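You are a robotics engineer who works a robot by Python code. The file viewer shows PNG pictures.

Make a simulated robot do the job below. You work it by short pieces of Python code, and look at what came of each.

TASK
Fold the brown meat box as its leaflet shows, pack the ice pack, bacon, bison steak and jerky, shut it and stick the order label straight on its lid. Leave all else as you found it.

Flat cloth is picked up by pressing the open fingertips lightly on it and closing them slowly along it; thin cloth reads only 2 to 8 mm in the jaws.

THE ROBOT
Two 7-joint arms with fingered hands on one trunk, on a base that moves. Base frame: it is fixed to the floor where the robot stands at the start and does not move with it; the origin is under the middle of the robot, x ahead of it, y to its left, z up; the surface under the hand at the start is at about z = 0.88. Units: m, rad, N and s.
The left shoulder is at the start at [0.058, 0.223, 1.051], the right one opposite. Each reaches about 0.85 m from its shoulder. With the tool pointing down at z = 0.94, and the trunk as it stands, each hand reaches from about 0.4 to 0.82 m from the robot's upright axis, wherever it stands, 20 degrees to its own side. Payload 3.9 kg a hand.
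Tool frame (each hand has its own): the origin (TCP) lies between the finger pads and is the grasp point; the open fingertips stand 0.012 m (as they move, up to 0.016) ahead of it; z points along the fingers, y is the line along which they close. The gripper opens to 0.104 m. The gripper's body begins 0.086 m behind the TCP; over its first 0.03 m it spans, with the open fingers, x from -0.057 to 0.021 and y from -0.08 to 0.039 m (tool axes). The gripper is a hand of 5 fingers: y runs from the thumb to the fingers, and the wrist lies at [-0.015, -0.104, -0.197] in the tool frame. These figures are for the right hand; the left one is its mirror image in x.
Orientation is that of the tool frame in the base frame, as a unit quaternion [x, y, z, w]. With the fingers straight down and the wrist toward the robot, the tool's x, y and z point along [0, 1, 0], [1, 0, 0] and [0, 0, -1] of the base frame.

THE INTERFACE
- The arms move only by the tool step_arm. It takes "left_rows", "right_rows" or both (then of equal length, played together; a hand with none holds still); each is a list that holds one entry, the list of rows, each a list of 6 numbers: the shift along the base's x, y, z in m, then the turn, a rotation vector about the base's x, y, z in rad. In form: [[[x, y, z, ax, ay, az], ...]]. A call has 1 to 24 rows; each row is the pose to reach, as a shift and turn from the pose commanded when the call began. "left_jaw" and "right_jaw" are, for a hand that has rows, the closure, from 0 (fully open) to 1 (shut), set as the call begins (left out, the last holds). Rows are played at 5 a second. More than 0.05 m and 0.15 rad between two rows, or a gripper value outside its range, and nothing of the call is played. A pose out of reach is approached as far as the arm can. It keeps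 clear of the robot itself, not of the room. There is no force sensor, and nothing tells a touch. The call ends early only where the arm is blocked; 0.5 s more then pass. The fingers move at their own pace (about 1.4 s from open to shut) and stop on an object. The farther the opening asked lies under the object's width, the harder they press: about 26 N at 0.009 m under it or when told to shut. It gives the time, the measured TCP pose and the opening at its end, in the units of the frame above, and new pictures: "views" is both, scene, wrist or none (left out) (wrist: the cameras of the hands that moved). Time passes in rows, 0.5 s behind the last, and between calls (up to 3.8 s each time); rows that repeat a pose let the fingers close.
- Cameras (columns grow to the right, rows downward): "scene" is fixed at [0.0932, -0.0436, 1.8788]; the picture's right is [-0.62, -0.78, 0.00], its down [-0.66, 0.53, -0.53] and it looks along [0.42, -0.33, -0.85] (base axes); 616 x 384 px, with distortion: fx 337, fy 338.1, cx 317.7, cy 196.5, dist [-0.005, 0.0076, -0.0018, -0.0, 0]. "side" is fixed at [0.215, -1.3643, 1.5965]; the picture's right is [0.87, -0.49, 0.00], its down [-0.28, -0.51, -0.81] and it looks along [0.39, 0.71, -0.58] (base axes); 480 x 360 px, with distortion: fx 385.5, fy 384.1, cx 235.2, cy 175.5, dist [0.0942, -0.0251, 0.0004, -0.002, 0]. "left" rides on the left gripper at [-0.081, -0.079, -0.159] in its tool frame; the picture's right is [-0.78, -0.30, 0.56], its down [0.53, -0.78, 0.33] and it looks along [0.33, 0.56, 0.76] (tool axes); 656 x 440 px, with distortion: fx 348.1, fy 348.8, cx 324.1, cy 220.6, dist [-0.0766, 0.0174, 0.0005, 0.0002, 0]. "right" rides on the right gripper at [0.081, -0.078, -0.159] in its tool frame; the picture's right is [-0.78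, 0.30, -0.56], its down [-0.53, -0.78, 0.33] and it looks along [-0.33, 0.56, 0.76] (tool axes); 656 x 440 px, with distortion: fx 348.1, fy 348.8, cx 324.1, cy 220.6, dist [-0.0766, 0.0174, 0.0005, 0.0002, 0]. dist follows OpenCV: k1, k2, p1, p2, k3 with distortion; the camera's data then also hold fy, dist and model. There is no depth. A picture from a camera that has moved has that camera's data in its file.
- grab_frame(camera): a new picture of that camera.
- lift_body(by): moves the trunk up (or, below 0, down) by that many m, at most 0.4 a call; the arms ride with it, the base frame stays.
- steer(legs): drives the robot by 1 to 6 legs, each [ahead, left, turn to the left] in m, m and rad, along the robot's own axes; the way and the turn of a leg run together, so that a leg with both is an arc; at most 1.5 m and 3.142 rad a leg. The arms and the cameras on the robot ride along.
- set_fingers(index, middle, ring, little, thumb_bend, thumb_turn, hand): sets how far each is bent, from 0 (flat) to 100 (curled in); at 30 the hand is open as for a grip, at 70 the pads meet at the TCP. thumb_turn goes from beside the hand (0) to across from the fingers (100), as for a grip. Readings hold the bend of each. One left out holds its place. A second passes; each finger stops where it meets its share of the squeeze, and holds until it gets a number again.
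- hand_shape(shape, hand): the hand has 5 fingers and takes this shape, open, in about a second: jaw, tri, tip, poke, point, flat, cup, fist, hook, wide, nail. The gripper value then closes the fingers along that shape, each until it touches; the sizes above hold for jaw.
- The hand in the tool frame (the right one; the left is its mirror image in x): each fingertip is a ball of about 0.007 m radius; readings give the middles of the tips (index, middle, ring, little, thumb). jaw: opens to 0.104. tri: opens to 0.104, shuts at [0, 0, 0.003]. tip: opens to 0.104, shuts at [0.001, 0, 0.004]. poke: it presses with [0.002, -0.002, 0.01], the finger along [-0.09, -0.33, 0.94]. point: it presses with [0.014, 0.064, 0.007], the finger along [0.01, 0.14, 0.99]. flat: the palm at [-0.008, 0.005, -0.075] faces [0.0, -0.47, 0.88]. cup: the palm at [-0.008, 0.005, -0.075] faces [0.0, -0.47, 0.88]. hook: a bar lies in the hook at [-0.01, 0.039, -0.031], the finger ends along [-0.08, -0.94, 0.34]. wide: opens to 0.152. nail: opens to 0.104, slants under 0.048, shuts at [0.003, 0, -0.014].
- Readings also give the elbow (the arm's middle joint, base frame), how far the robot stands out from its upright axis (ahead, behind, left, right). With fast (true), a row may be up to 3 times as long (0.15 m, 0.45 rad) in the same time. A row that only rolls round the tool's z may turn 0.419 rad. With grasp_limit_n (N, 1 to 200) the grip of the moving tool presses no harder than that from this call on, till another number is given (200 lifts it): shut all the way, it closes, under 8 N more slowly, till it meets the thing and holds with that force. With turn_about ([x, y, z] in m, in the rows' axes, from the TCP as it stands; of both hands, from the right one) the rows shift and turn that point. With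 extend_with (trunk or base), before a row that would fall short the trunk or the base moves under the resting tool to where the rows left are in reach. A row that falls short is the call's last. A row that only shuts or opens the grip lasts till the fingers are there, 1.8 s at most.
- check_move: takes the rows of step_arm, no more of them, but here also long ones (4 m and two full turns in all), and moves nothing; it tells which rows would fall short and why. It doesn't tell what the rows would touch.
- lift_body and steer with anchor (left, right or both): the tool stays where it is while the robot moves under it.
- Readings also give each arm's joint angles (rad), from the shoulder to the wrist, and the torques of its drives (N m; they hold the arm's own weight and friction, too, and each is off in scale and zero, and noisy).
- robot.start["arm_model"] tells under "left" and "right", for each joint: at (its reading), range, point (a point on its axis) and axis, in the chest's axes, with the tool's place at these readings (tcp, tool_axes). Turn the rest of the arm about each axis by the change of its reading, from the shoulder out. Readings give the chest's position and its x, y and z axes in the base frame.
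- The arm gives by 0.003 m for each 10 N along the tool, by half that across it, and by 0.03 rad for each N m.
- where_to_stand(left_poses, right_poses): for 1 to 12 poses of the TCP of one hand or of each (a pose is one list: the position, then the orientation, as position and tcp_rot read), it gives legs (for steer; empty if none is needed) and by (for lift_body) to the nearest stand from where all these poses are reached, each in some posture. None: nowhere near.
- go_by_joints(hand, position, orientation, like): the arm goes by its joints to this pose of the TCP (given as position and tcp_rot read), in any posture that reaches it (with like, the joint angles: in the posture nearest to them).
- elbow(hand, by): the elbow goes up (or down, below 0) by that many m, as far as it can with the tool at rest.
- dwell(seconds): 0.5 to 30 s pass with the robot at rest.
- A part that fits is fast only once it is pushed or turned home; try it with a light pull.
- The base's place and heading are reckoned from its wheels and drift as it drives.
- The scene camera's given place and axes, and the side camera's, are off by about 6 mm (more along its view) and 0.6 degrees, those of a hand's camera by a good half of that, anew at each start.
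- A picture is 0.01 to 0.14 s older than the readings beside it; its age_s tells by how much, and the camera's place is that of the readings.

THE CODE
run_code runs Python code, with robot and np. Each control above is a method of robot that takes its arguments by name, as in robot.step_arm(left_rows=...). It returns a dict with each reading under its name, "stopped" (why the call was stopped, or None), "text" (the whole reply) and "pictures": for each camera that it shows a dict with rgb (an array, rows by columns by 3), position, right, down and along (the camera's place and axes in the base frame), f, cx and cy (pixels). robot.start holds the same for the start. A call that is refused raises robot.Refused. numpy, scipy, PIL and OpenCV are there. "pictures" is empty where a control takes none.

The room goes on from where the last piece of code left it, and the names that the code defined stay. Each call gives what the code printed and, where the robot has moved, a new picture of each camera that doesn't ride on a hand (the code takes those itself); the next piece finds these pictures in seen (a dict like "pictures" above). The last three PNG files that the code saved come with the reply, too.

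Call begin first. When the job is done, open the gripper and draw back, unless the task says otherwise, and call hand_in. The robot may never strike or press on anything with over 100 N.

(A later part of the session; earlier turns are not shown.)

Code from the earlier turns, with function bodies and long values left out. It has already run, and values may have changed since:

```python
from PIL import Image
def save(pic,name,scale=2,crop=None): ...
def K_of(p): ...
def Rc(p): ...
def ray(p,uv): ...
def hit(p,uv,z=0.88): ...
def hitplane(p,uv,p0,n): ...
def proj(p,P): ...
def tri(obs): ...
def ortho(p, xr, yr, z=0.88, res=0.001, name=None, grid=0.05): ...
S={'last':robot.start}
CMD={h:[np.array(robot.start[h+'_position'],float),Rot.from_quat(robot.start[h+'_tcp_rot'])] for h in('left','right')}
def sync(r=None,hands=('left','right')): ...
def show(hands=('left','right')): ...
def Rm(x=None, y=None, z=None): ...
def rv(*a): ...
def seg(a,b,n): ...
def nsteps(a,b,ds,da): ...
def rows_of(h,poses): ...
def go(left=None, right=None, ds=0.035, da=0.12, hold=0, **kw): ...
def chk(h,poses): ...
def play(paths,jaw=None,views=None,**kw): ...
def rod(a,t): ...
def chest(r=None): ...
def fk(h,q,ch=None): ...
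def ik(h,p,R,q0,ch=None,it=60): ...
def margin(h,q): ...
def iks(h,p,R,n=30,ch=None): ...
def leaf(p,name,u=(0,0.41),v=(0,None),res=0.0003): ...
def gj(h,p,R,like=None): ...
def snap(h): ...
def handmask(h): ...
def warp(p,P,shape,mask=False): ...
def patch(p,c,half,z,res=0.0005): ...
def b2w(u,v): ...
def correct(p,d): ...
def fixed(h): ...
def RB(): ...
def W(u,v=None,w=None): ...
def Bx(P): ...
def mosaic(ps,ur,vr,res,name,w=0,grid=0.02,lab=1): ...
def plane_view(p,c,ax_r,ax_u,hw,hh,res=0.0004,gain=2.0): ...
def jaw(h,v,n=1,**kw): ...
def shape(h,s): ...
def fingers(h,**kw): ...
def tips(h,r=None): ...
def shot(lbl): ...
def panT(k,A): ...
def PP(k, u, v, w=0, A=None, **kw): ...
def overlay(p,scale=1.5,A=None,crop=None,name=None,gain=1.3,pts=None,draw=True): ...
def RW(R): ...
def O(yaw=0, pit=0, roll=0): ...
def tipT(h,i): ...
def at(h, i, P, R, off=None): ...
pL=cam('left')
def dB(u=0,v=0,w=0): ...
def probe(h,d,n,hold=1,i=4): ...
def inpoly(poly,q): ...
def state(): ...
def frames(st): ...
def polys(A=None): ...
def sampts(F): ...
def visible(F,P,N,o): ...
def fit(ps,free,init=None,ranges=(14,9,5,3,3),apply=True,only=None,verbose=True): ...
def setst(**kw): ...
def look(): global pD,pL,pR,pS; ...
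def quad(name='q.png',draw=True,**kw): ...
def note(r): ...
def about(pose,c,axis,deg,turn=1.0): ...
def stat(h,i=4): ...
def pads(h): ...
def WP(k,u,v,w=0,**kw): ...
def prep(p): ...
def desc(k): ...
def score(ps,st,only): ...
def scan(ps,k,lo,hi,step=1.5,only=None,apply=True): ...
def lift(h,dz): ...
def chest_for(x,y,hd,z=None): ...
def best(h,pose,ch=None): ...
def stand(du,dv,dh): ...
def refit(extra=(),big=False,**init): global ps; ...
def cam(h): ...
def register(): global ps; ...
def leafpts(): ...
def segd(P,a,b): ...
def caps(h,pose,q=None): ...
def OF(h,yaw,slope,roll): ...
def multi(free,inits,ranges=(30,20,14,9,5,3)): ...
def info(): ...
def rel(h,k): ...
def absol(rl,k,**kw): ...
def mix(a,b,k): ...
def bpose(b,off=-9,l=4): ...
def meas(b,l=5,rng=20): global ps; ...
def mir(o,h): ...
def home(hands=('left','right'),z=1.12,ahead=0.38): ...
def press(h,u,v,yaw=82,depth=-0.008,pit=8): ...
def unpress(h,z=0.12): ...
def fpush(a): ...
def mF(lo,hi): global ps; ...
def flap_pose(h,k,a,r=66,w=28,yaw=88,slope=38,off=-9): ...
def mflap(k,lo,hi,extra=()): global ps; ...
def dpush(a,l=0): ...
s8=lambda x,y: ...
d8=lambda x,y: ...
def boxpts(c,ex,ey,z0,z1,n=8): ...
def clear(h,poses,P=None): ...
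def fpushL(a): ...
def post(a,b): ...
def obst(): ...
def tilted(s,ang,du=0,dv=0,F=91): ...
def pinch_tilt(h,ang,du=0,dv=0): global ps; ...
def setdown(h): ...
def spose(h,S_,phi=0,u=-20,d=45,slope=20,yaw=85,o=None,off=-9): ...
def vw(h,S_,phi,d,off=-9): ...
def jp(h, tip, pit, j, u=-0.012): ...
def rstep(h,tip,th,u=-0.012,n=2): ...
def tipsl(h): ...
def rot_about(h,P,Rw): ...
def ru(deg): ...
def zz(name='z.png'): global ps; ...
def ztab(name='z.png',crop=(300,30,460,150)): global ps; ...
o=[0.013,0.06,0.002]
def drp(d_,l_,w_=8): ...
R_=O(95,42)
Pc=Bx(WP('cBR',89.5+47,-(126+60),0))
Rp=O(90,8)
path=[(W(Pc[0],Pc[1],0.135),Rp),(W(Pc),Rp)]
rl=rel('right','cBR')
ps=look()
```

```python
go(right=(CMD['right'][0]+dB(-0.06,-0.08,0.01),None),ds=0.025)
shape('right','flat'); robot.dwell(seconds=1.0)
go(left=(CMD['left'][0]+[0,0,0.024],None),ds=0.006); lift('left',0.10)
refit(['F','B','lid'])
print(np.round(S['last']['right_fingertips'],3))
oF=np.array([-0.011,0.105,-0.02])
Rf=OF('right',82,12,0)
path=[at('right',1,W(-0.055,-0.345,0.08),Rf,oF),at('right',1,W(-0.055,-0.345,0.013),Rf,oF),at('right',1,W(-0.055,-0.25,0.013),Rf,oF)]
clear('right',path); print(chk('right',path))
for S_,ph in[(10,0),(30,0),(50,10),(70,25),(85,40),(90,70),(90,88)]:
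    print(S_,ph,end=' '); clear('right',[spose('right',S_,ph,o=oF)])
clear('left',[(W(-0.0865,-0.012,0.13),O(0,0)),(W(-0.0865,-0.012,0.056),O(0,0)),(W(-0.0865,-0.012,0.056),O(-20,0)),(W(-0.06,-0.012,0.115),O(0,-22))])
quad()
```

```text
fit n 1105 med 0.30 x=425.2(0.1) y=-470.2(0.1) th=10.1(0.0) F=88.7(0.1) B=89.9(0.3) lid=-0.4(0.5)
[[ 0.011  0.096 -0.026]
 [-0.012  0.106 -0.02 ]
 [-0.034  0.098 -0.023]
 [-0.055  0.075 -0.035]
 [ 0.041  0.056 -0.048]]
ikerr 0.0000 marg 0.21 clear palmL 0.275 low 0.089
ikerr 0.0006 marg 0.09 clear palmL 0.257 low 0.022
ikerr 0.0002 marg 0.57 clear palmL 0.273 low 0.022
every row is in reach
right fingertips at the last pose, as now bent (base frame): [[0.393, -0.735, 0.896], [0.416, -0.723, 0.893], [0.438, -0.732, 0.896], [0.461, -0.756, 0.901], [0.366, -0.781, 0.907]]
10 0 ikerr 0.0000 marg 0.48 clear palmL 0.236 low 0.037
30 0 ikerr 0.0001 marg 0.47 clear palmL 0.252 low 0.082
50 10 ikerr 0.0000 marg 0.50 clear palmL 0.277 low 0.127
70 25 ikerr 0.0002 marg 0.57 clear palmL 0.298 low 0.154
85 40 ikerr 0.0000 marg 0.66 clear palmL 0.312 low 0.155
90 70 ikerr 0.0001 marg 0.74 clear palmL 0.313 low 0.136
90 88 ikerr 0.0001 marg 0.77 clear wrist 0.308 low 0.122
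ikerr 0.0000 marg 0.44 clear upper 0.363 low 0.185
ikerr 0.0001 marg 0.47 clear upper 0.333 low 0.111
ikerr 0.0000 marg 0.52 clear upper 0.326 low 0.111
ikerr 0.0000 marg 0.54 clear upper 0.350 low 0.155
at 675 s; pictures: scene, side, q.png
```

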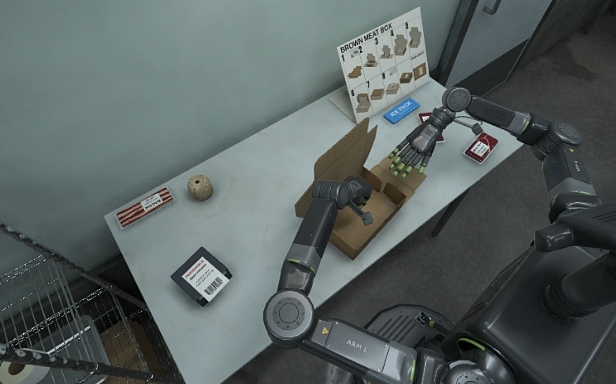

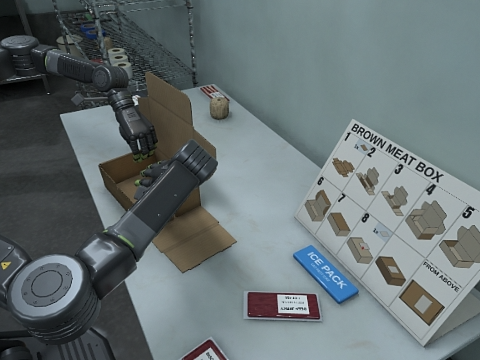

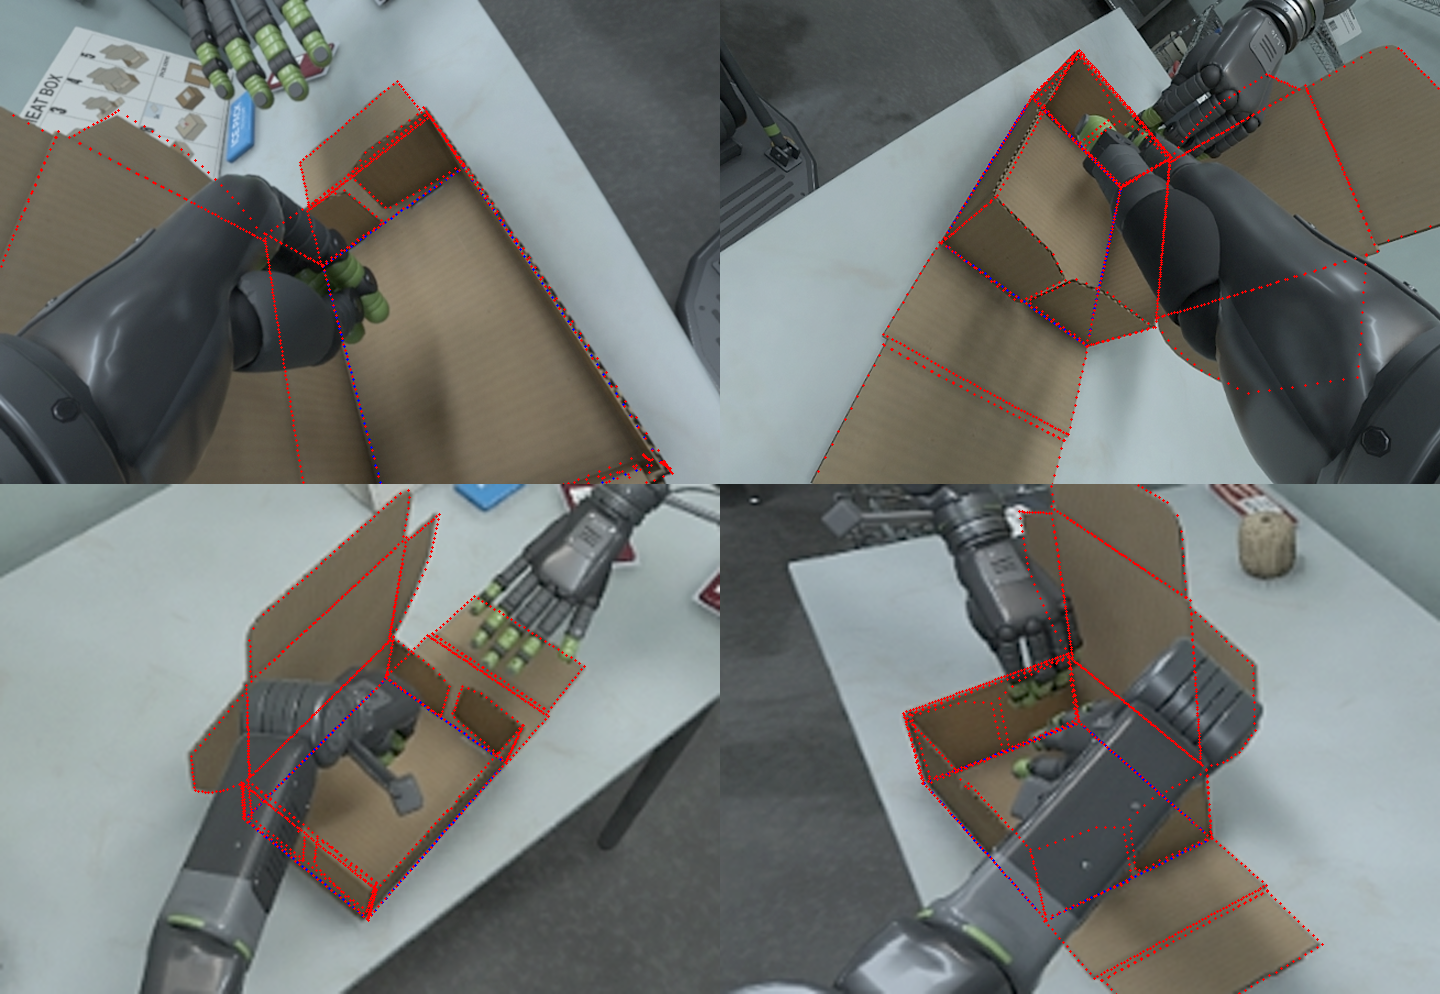

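```python
go(left=[(W(-0.05,0.01,0.135),O(-45,0)),(W(-0.0865,-0.012,0.135),O(0,0))],ds=0.025,da=0.14)
shape('left','tri'); jaw('left',0.6,n=4); print(np.round(S['last']['left_fingertips'],3))
go(right=path[0],ds=0.025)
pinch_tilt('left',22); print(np.round(S['last']['left_fingertips'],3)); stat('left'); quad()
```

```text
[[-0.009  0.028  0.004]
 [ 0.009  0.028  0.004]
 [ 0.025 -0.007 -0.055]
 [ 0.036 -0.009 -0.062]
 [ 0.    -0.03   0.004]]
fit n 1088 med 0.27 x=424.1(0.1) y=-471.3(0.1) th=10.0(0.0) F=87.1(0.2)
fit n 1064 med 0.29 x=421.5(0.1) y=-469.4(0.1) th=11.3(0.1) F=87.7(0.3)
fit n 1119 med 0.30 x=432.9(0.1) y=-465.9(0.1) th=11.4(0.1) F=89.0(0.2) pitch=20.4(0.1) roll=0.3(0.1) dz=31.7(0.2) B=91.5(0.3) lid=-2.3(0.5)
[[-0.007  0.005  0.004]
 [ 0.009  0.004  0.004]
 [ 0.026 -0.004 -0.066]
 [ 0.037 -0.006 -0.071]
 [-0.    -0.006  0.002]]
l err [ 1.1  0.  -1.2] tip [-66.3 -13.3 114.3] tq [12.01, 0.35, 5.37, -1.15, -0.33, 0.25, -0.03]
at 691 s; pictures: scene, side, q.png
```

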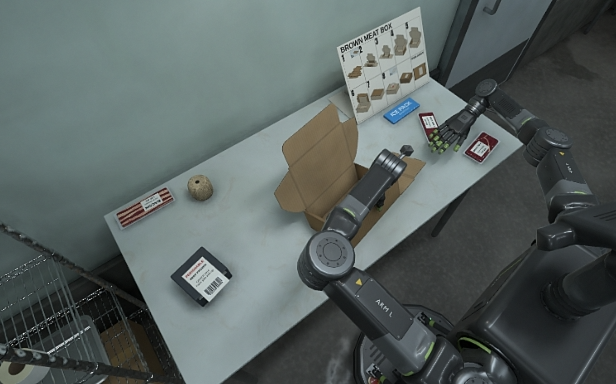

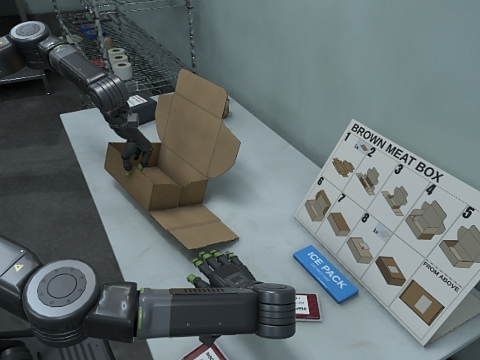

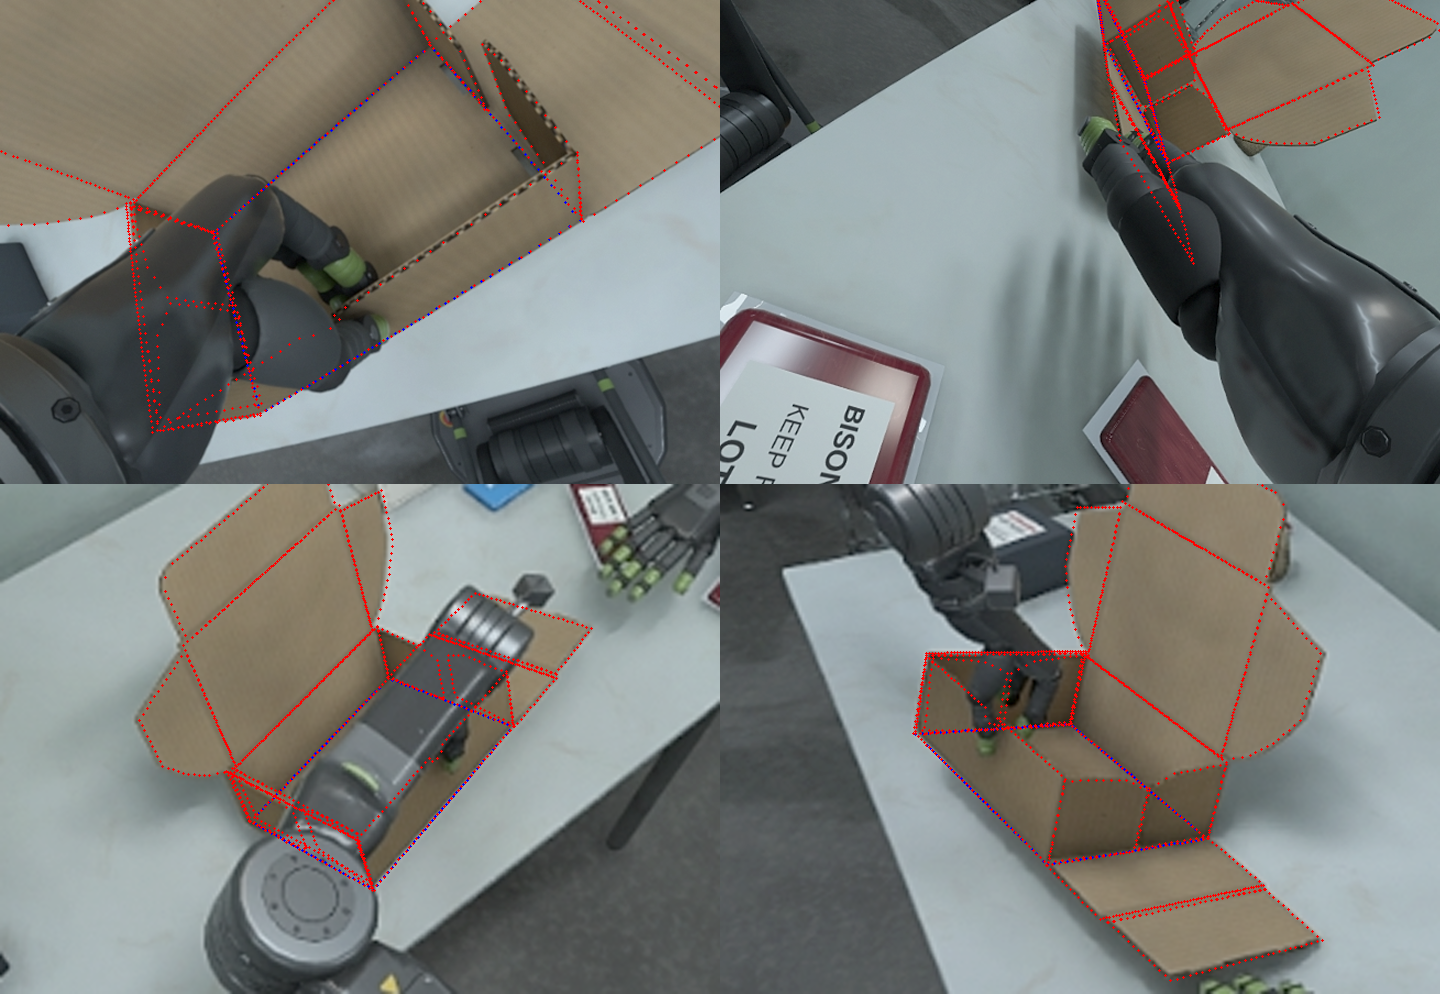

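```python
path=[at('right',1,W(-0.055,-0.34,0.05),Rf,oF),at('right',1,W(-0.055,-0.33,0.013),Rf,oF),at('right',1,W(-0.055,-0.25,0.013),Rf,oF)]
go(right=path,ds=0.015,hold=1); stat('right',1)
ps=look(); fit(ps,['x','y','th','pitch','roll','dz','SR'],ranges=(9,5,3)); quad('q1.png')
setdown('left')
ps=look(); multi(['x','y','th','pitch','roll','dz','SR'],[dict(SR=0,roll=-3,dz=6),dict(SR=8,roll=0),dict(SR=4,roll=-2,dz=3)]); fit(ps,['x','y','th','pitch','roll','dz','SR'],ranges=(5,3)); quad()
```

```text
r err [ 2.4  0.2 -0.9] tip [ -51.3 -248.8   12.3] tq [11.86, 7.37, 5.65, 1.85, 1.08, -0.39, 0.06]
fit n 1025 med 0.27 x=434.0(0.1) y=-468.8(0.1) th=8.0(0.1) pitch=20.6(0.1) roll=0.4(0.1) dz=31.8(0.3) SR=2.5(0.2)
l err [ 0.4 -0.3  0.7] tip [-97.3 -14.3  56.1] tq [10.8, 0.72, 4.83, -1.13, -0.41, -0.25, -0.09]
fit n 1022 med 0.29 x=427.4(0.2) y=-469.5(0.1) th=9.4(0.1) pitch=-0.2(0.1) roll=-1.6(0.1) dz=3.4(0.2) SR=7.5(0.2)
at 700 s; pictures: scene, side, q1.png, q.png
```

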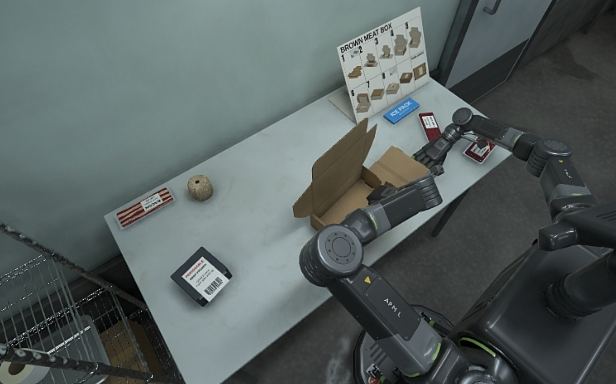

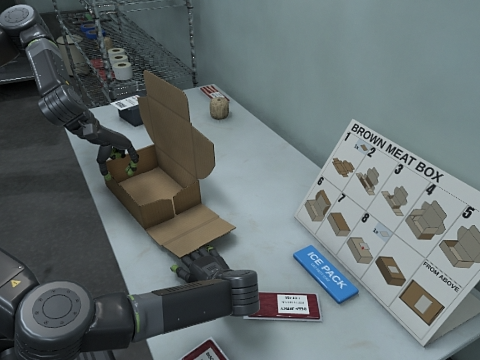

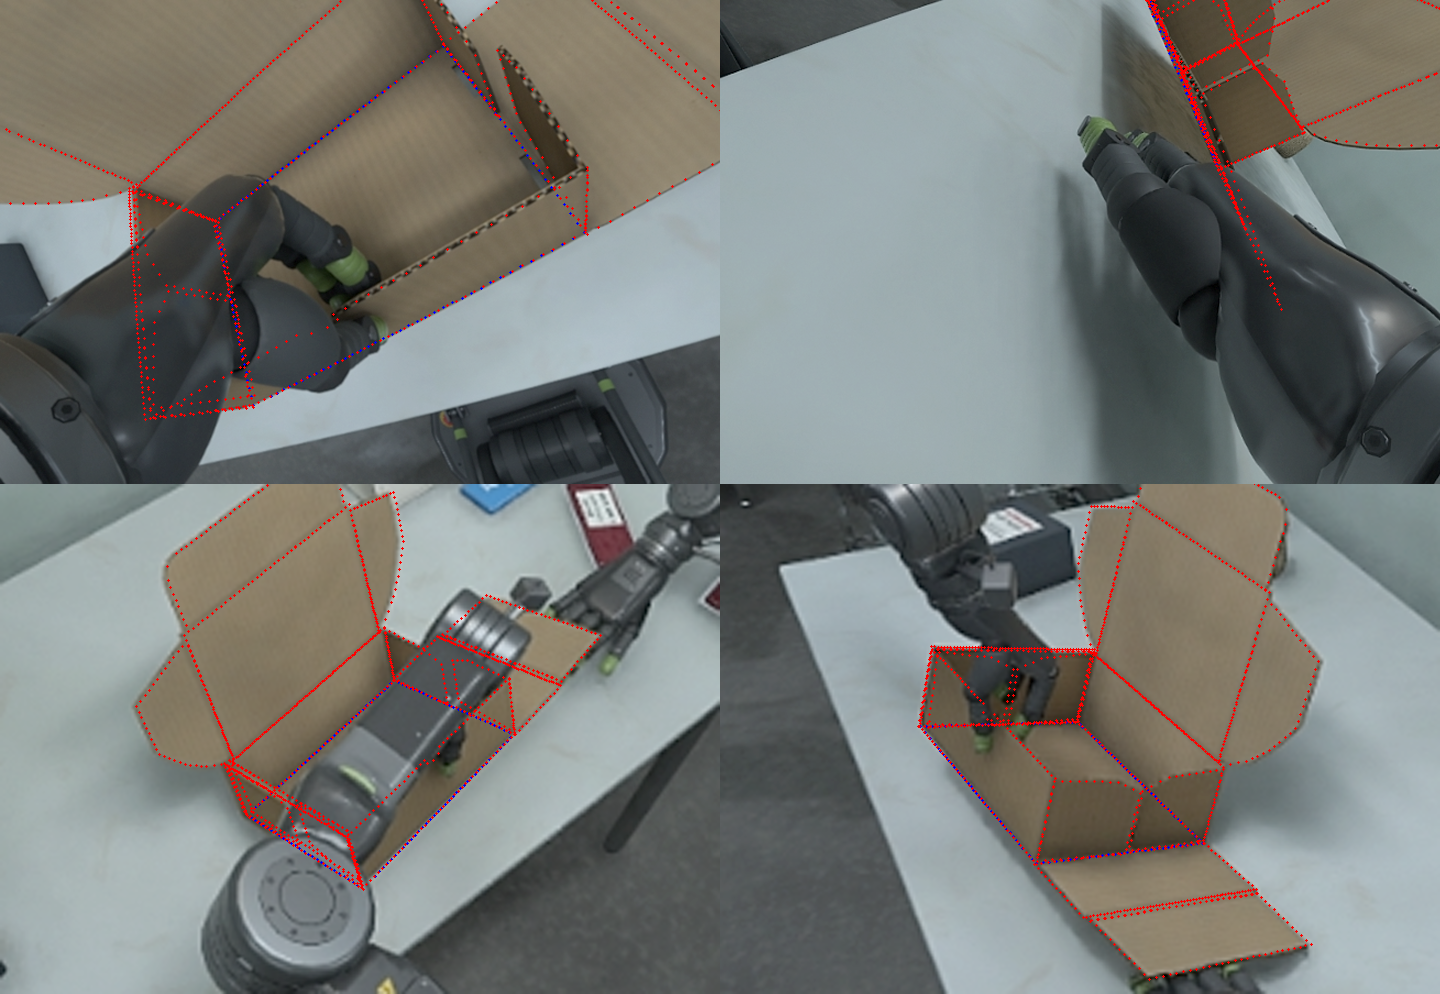

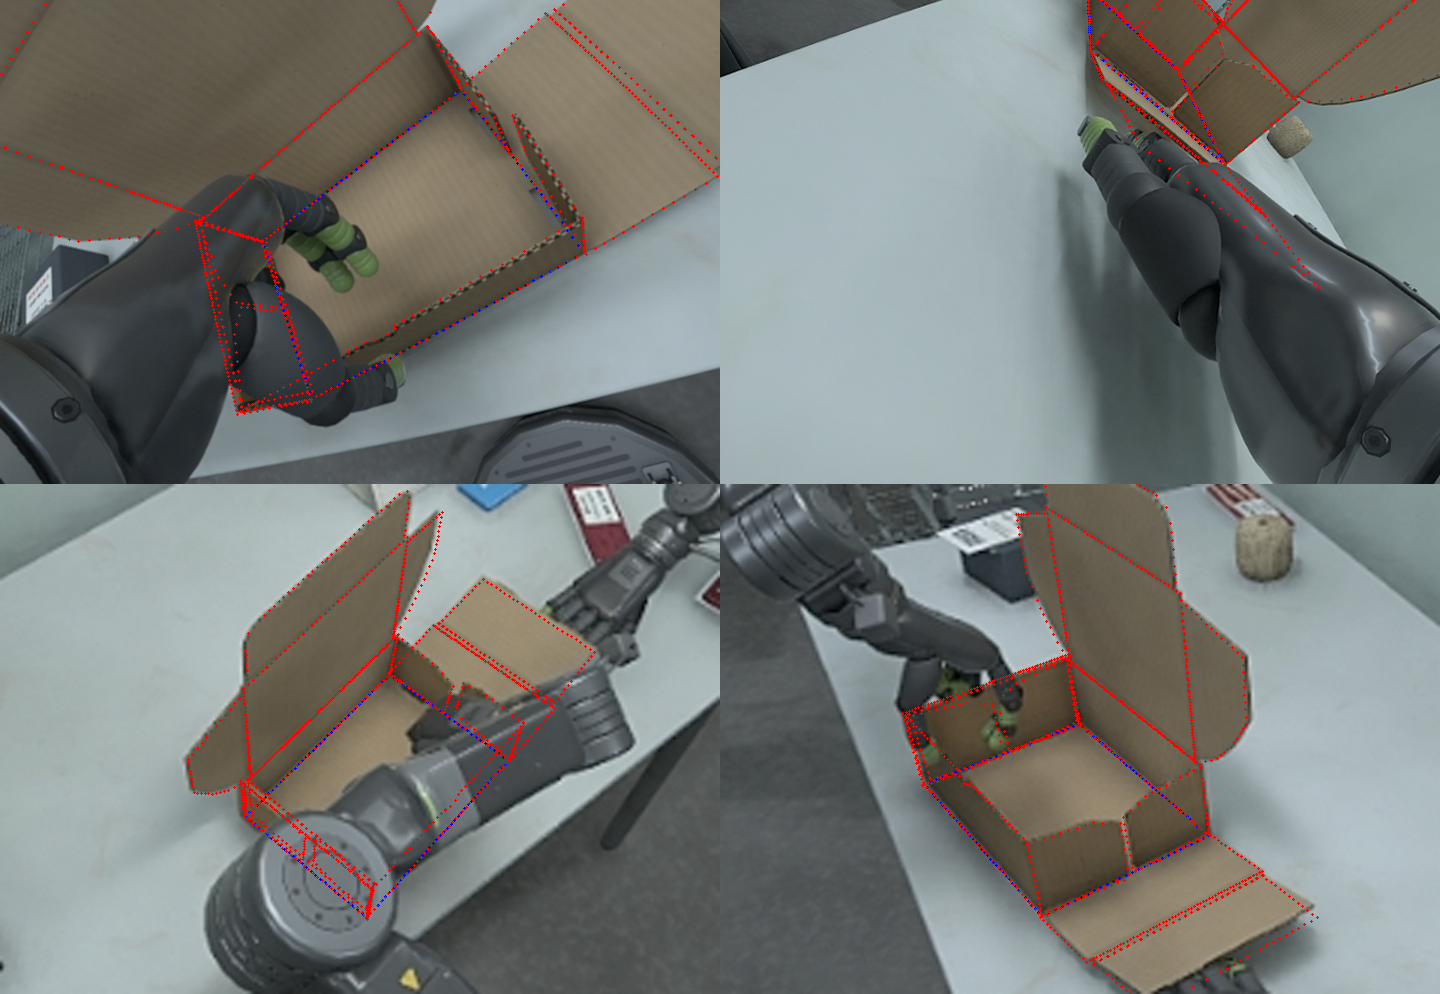

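```python
def tpress(h,u=-0.012,v=0.02,d=0.0):
    s=-1 if h=='left' else 1
    go(**{h:[(W(u,v,0.13),O(90*s,5)),(W(u,v,0.028),O(90*s,5))]},ds=0.025)
    go(**{h:(W(u,v,d),O(90*s,5))},ds=0.006,hold=1); stat(h,1)
go(left=(W(-0.05,0.01,0.135),O(-45,0)),ds=0.025,da=0.14)
shape('left','jaw'); jaw('left',1.0,n=3)
setst(roll=0,dz=0,pitch=0)
tpress('left')
ps=look(); fit(ps,['x','y','th','SR','rR'],init=dict(SR=9),ranges=(14,9,5,3))
go(right=[spose('right',12,0,u=-45,slope=14,yaw=83,o=oF,off=-12),spose('right',25,0,u=-30,slope=17,o=oF),spose('right',40,3,o=oF)],ds=0.012,hold=1); stat('right',1)
ps=look(); multi(['x','y','th','SR','rR'],[dict(SR=40,rR=3),dict(SR=35,rR=15),dict(SR=30,rR=25)]); fit(ps,['x','y','th','SR','rR'],ranges=(5,3)); quad()
```

```text
l err [ 0.9 -0.7 10.6] tip [ 0.4 17.8  9.3] tq [5.8, -0.11, -0.07, -0.89, -0.72, -1.1, -0.26]
fit n 1071 med 0.25 x=429.0(0.1) y=-465.6(0.2) th=9.2(0.0) SR=9.9(0.3) rR=11.6(0.6)
r err [ 1.5  1.8 -2.6] tip [ -18.5 -232.5   80.1] tq [12.95, 4.19, 6.48, 2.1, 1.31, -0.05, 0.05]
fit n 1098 med 0.29 x=428.6(0.1) y=-465.0(0.3) th=9.1(0.0) SR=36.6(0.4) rR=14.3(0.8)
at 716 s; pictures: scene, side, q.png
```

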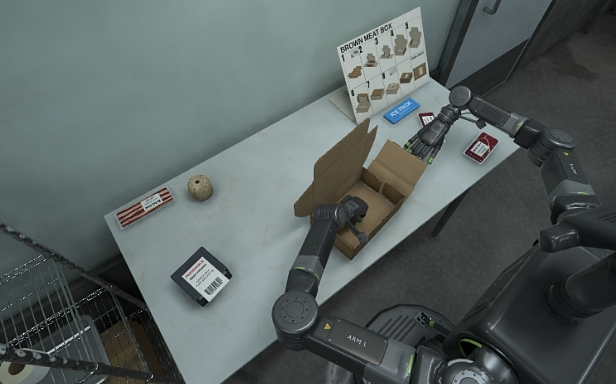

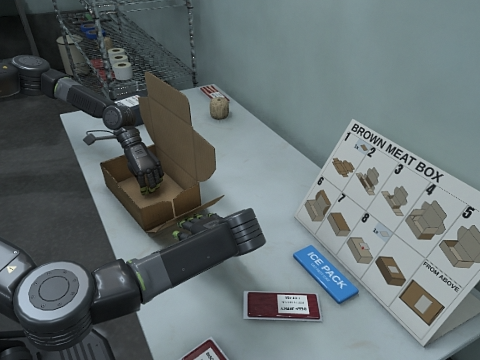

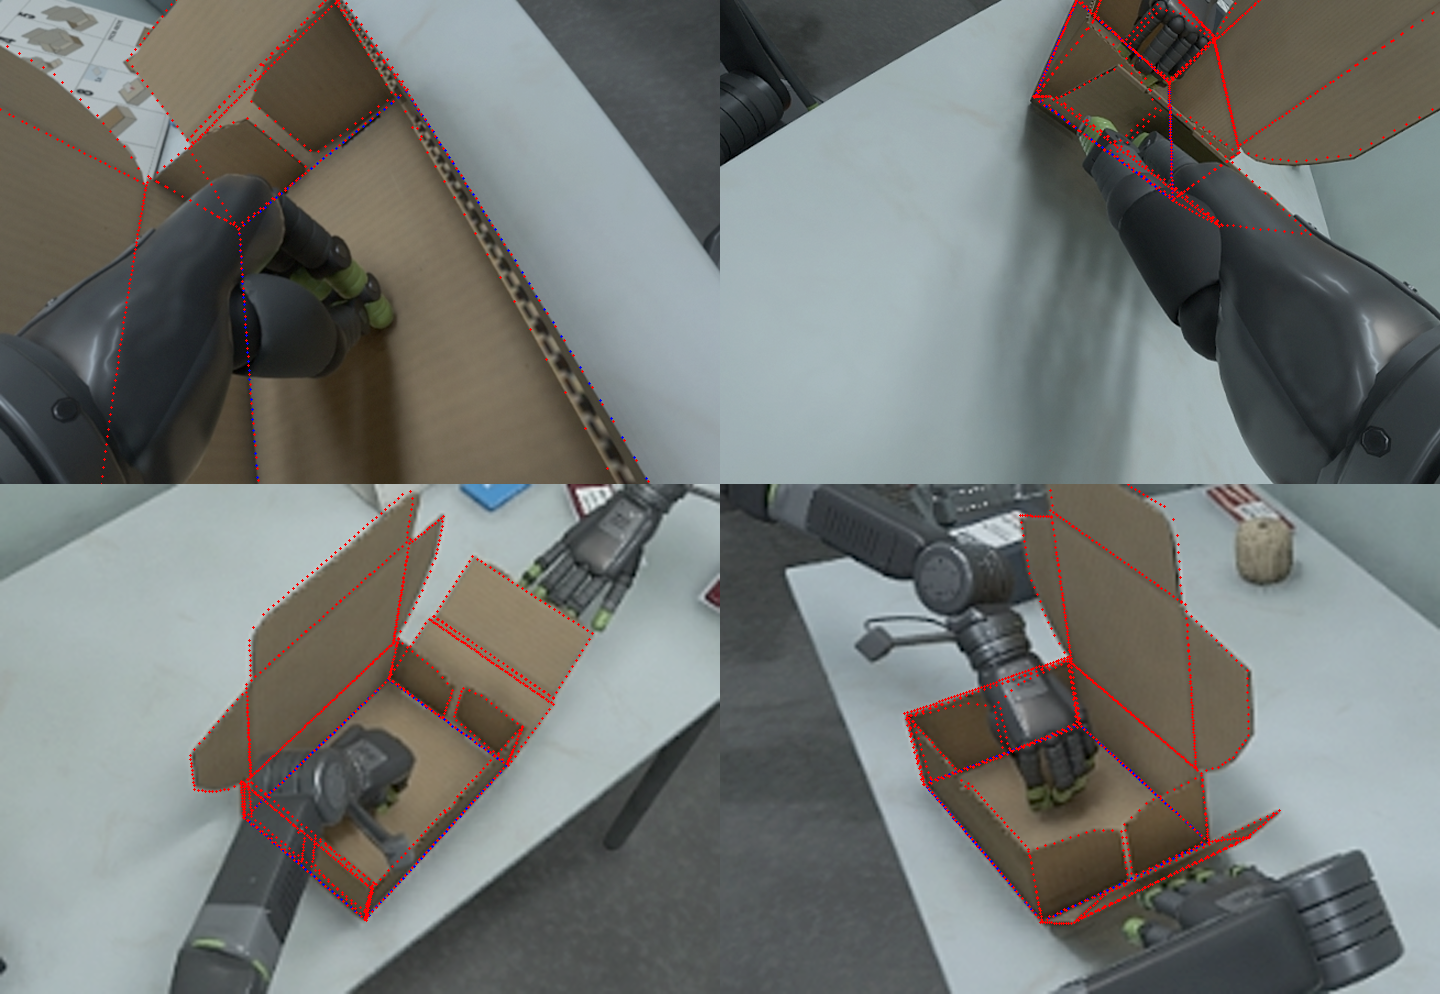

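```python
fit(ps,['B','lid','DR','F','T'],ranges=(9,5,3))
print('DR outer u',[Bx(WP('DR',u_,v_))[0].round(3) for u_,v_ in[(188,-149),(210,-170),(243,-191)]])
go(right=[spose('right',48,14,o=oF),spose('right',58,16,o=oF)],ds=0.01,hold=1); stat('right',1)
ps=look(); fit(ps,['x','y','th','SR','rR','DR'],init=dict(SR=58,rR=16),ranges=(20,14,9,5,3)); quad('q1.png')
go(right=[spose('right',68,20,o=oF),spose('right',78,25,o=oF)],ds=0.01,hold=1); stat('right',1)
ps=look(); fit(ps,['x','y','th','SR','rR','DR'],init=dict(SR=78,rR=25),ranges=(20,14,9,5,3)); quad()
```

```text
fit n 1095 med 0.27 B=92.2(0.2) lid=-2.7(0.5) DR=-10.6(0.4) F=89.1(0.1) T=1.4(1.0)
DR outer u [np.float64(0.089), np.float64(0.093), np.float64(0.098)]
r err [ 1.2  1.7 -0.7] tip [ -18.7 -190.   121.6] tq [11.71, 3.92, 6.69, 1.76, 1.16, 0.03, 0.01]
fit n 1064 med 0.29 x=428.3(0.1) y=-464.6(0.2) th=9.0(0.0) SR=62.8(0.4) rR=10.4(0.9) DR=-11.0(0.3)
r err [0.7 1.9 1.3] tip [ -19.4 -138.2  137.6] tq [11.67, 2.88, 6.96, 1.77, 1.14, 0.24, 0.0]
fit n 978 med 0.28 x=428.7(0.1) y=-466.0(0.3) th=9.1(0.0) SR=90.2(0.5) rR=2.0(1.3) DR=-11.0(0.5)
at 720 s; pictures: scene, side, q1.png, q.png
```

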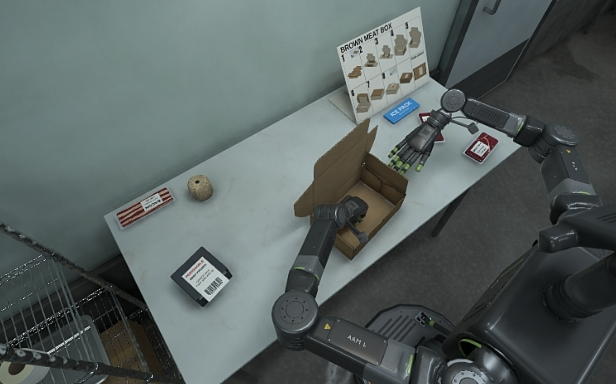

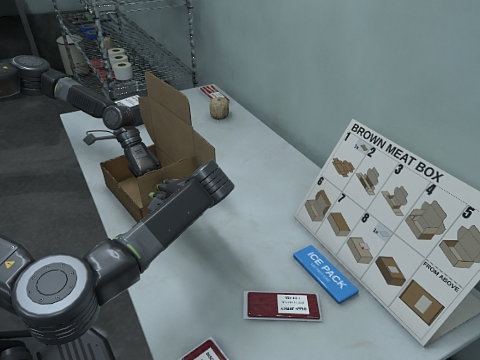

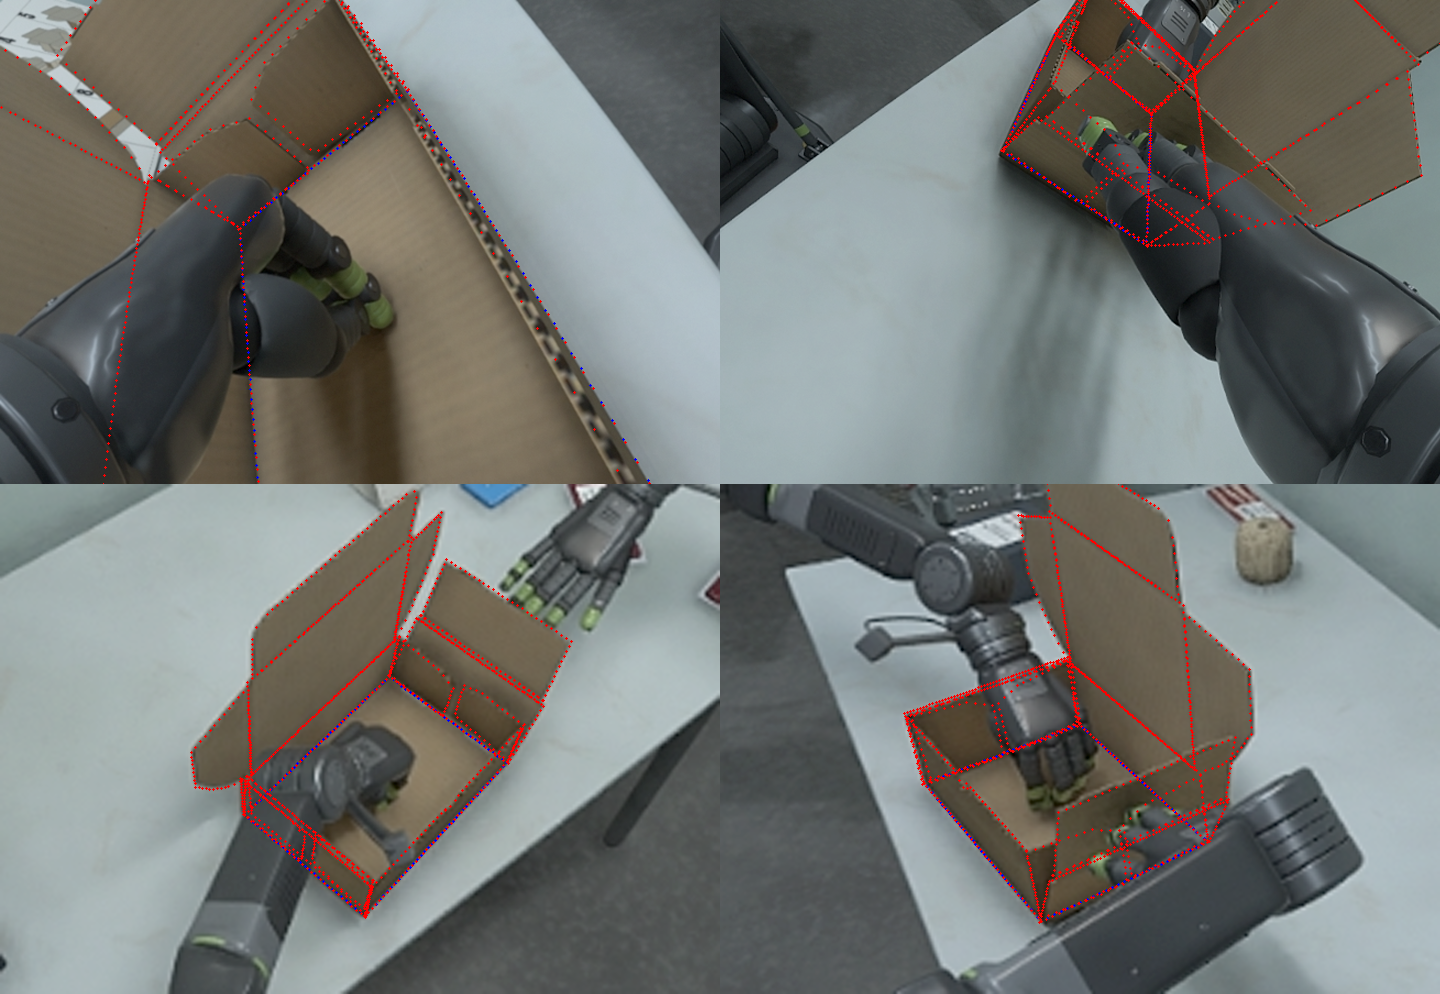

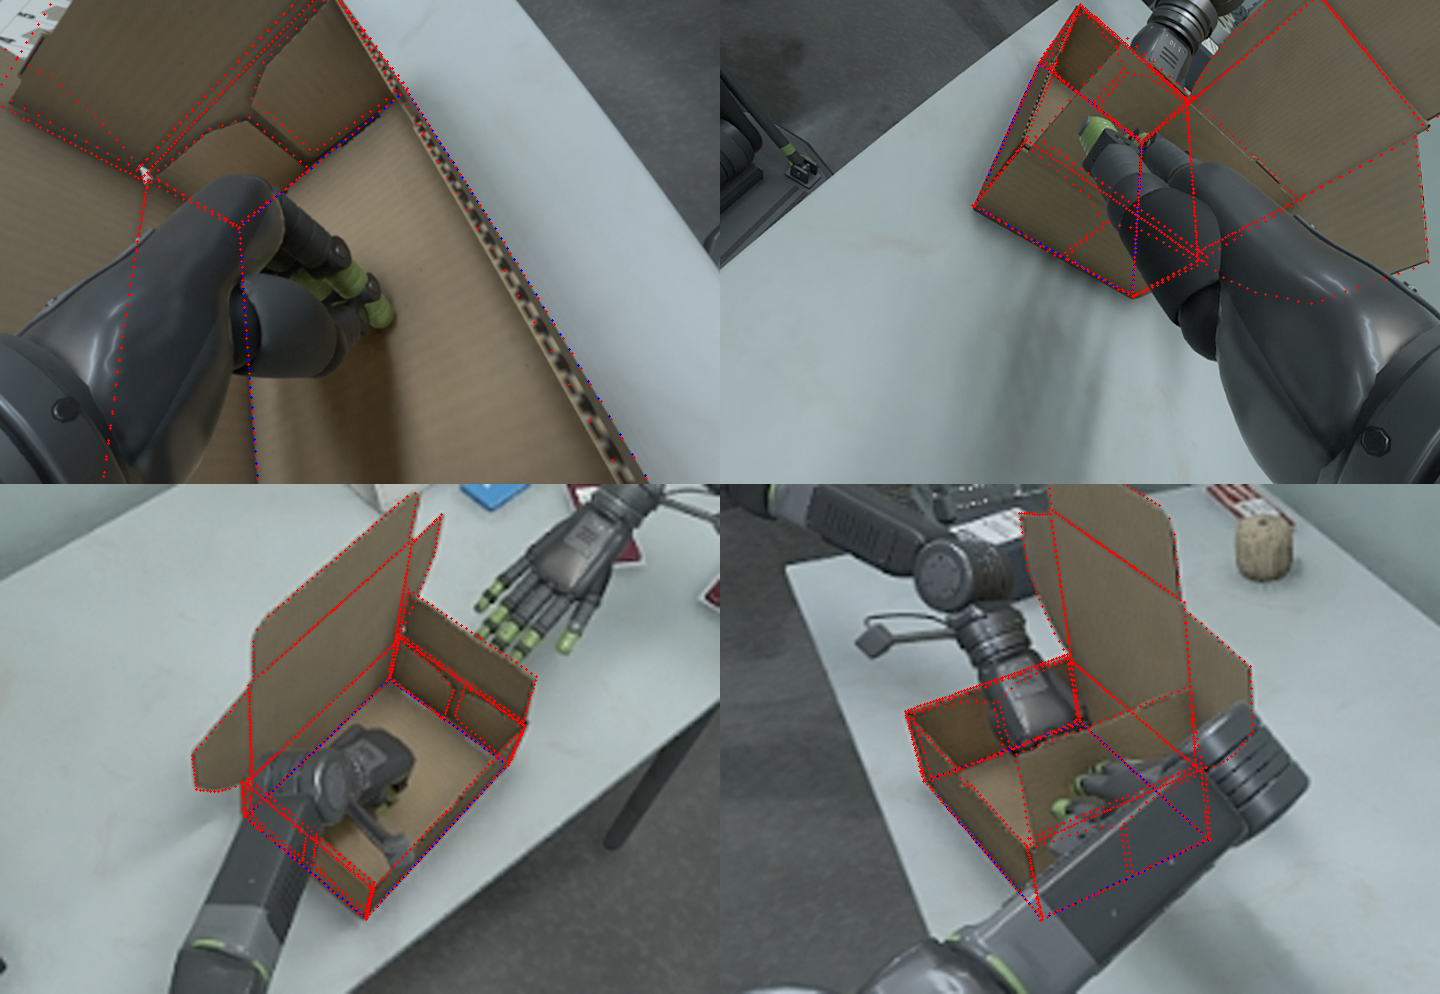

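```python
go(right=[spose('right',88,22,o=oF),spose('right',89,40,o=oF),spose('right',90,55,o=oF,slope=23)],ds=0.01,hold=1); stat('right',1); stat('left',1)
ps=look(); multi(['x','y','th','SR','rR'],[dict(SR=90,rR=55),dict(SR=88,rR=65)]); fit(ps,['x','y','th','SR','rR','B','lid','F'],ranges=(5,3)); quad('q1.png')
a=overlay(pL,3,crop=(0,0,400,260),draw=False); Image.fromarray(a).save('z.png')
```

```text
r err [1.7 0.7 0.8] tip [-18.  -90.3 125.8] tq [11.58, 2.14, 6.36, 2.18, 0.79, 0.31, 0.05]
l err [ 0.9 -0.8 10.6] tip [-1.5 14.4  9.3] tq [5.66, 0.18, 0.12, -0.55, -0.83, -1.08, -0.26]
fit n 974 med 0.31 x=428.8(0.1) y=-466.1(0.3) th=9.1(0.1) SR=89.3(0.3) rR=55.5(0.4) B=92.7(0.2) lid=-3.3(0.4) F=88.0(0.1)
at 721 s; pictures: scene, side, q1.png, z.png
```

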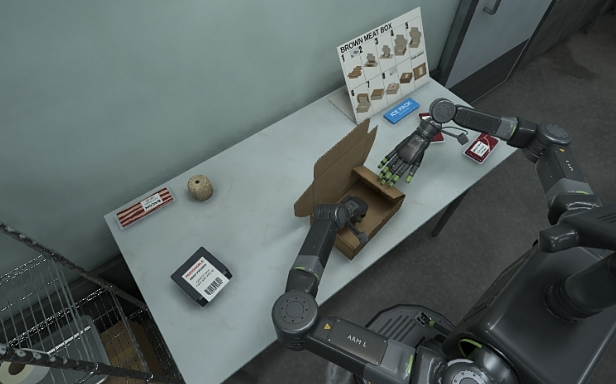

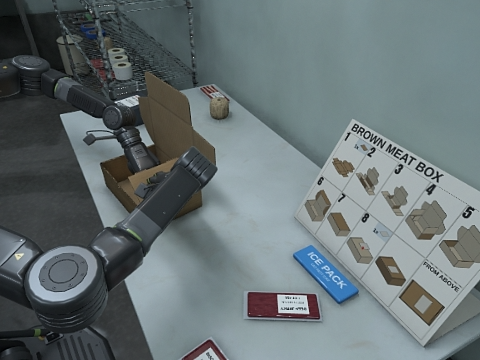

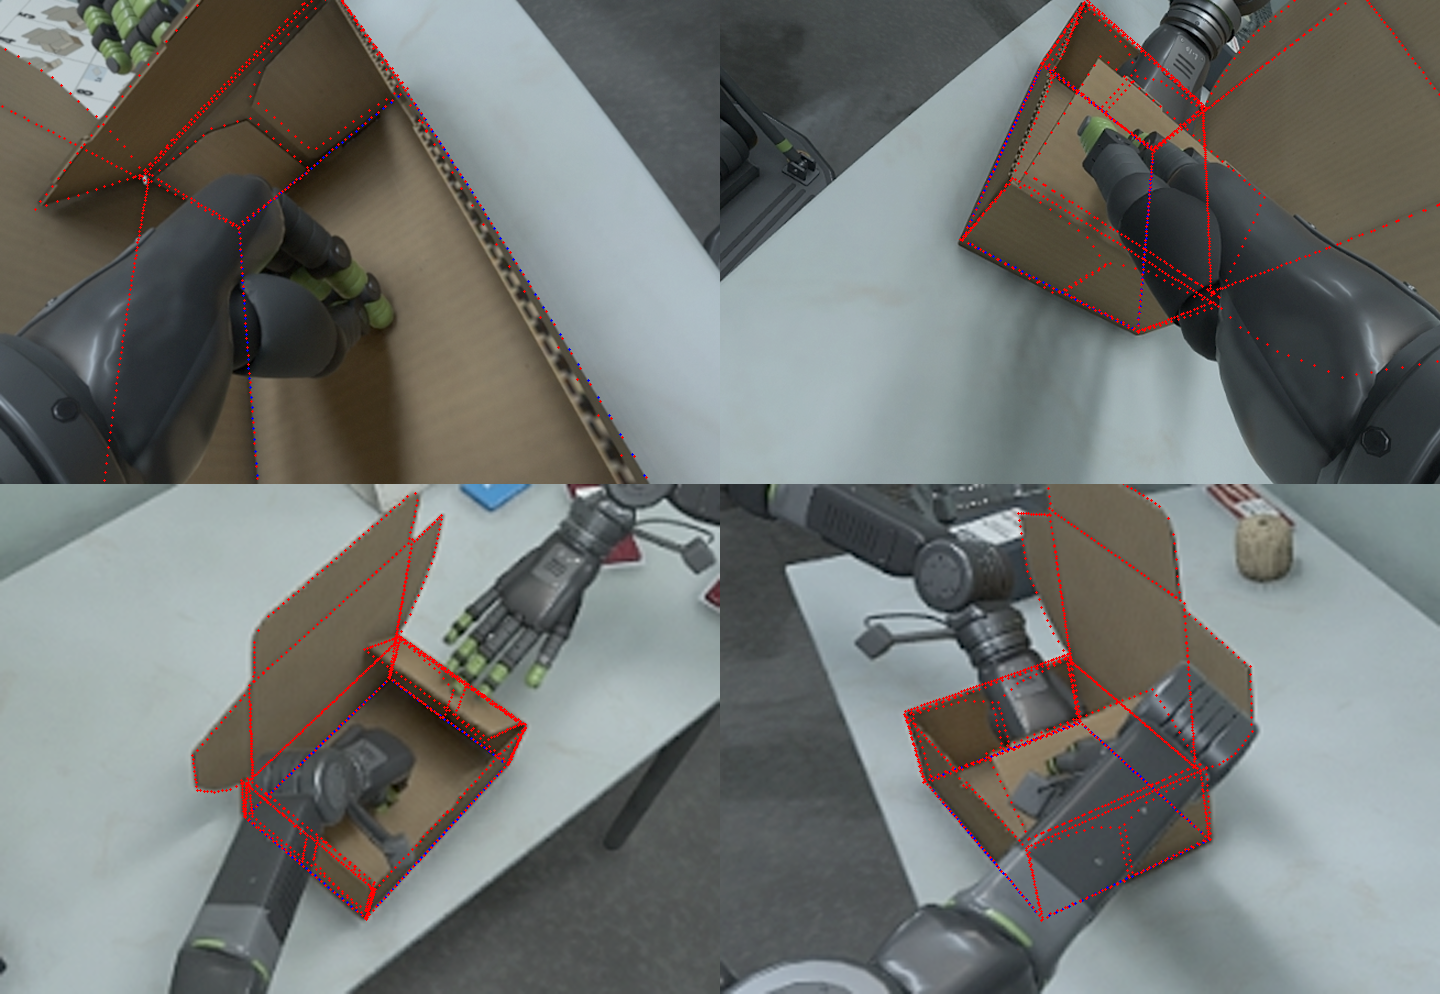

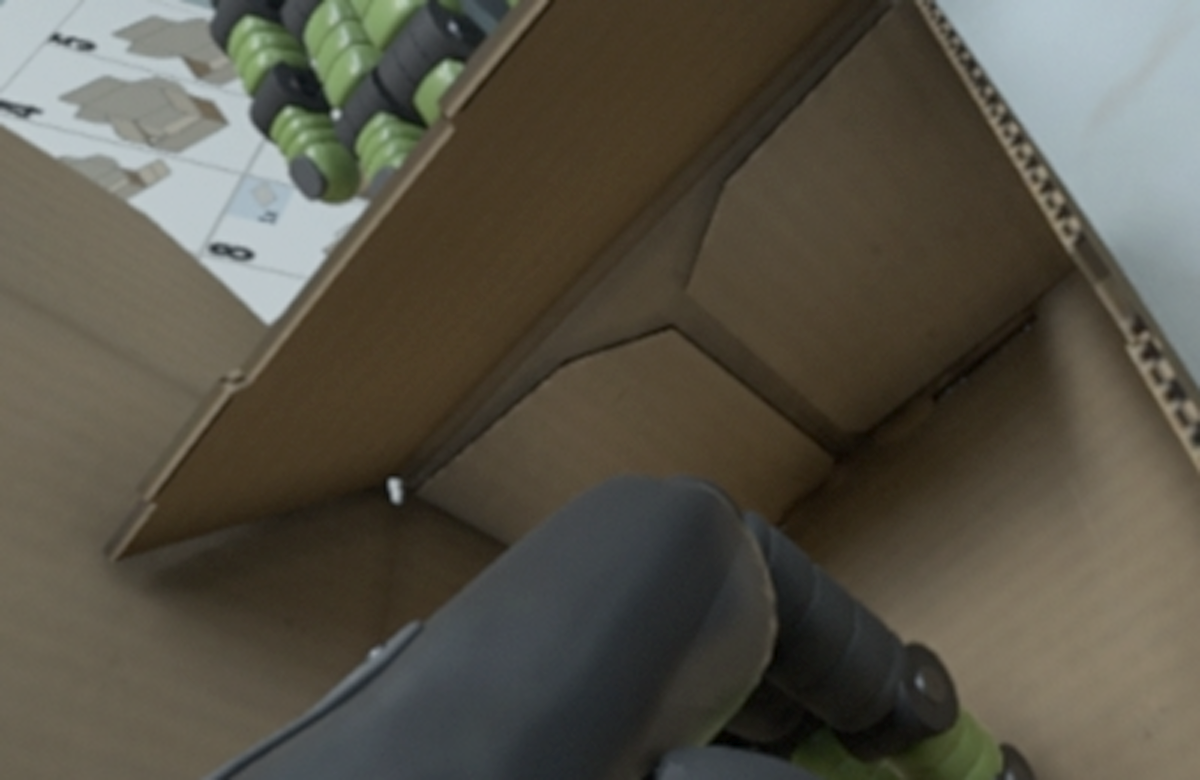

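```python
go(right=[spose('right',90,70,o=oF,slope=26,d=48),spose('right',90,88,o=oF,slope=28,d=50)],ds=0.01,hold=1); stat('right',1)
ps=look(); fit(ps,['x','y','th','SR','rR'],init=dict(SR=90,rR=88),ranges=(14,9,5,3))
go(right=[spose('right',88,65,o=oF,slope=26,d=48),spose('right',75,52,o=oF,slope=24),spose('right',58,40,o=oF,slope=22),spose('right',50,35,o=oF,slope=22,off=-25)],ds=0.012)
go(right=(CMD['right'][0]+dB(0,-0.04,0.04),None),ds=0.02)
shape('right','jaw'); jaw('right',0.0,n=6)
ps=look(); multi(['x','y','th','SR','rR'],[dict(SR=60,rR=45),dict(SR=70,rR=45),dict(SR=55,rR=55)]); fit(ps,['x','y','th','SR','rR'],ranges=(5,3)); quad()
print(np.round(S['last']['right_fingertips'],3))
```

```text
r err [ 0.6  1.2 -0.2] tip [-20.2 -68.1 101.2] tq [11.91, 1.7, 6.15, 2.05, 0.62, 0.27, 0.06]
fit n 877 med 0.41 x=428.3(0.1) y=-467.9(0.3) th=9.5(0.0) SR=92.1(0.3) rR=79.3(0.4)
fit n 1088 med 0.31 x=427.7(0.1) y=-464.4(0.2) th=9.4(0.1) SR=59.6(0.2) rR=46.9(0.5)
[[ 0.006  0.054  0.003]
 [-0.01   0.06   0.004]
 [-0.027  0.06  -0.001]
 [-0.044  0.057 -0.019]
 [ 0.    -0.06   0.002]]
at 730 s; pictures: scene, side, q.png
```

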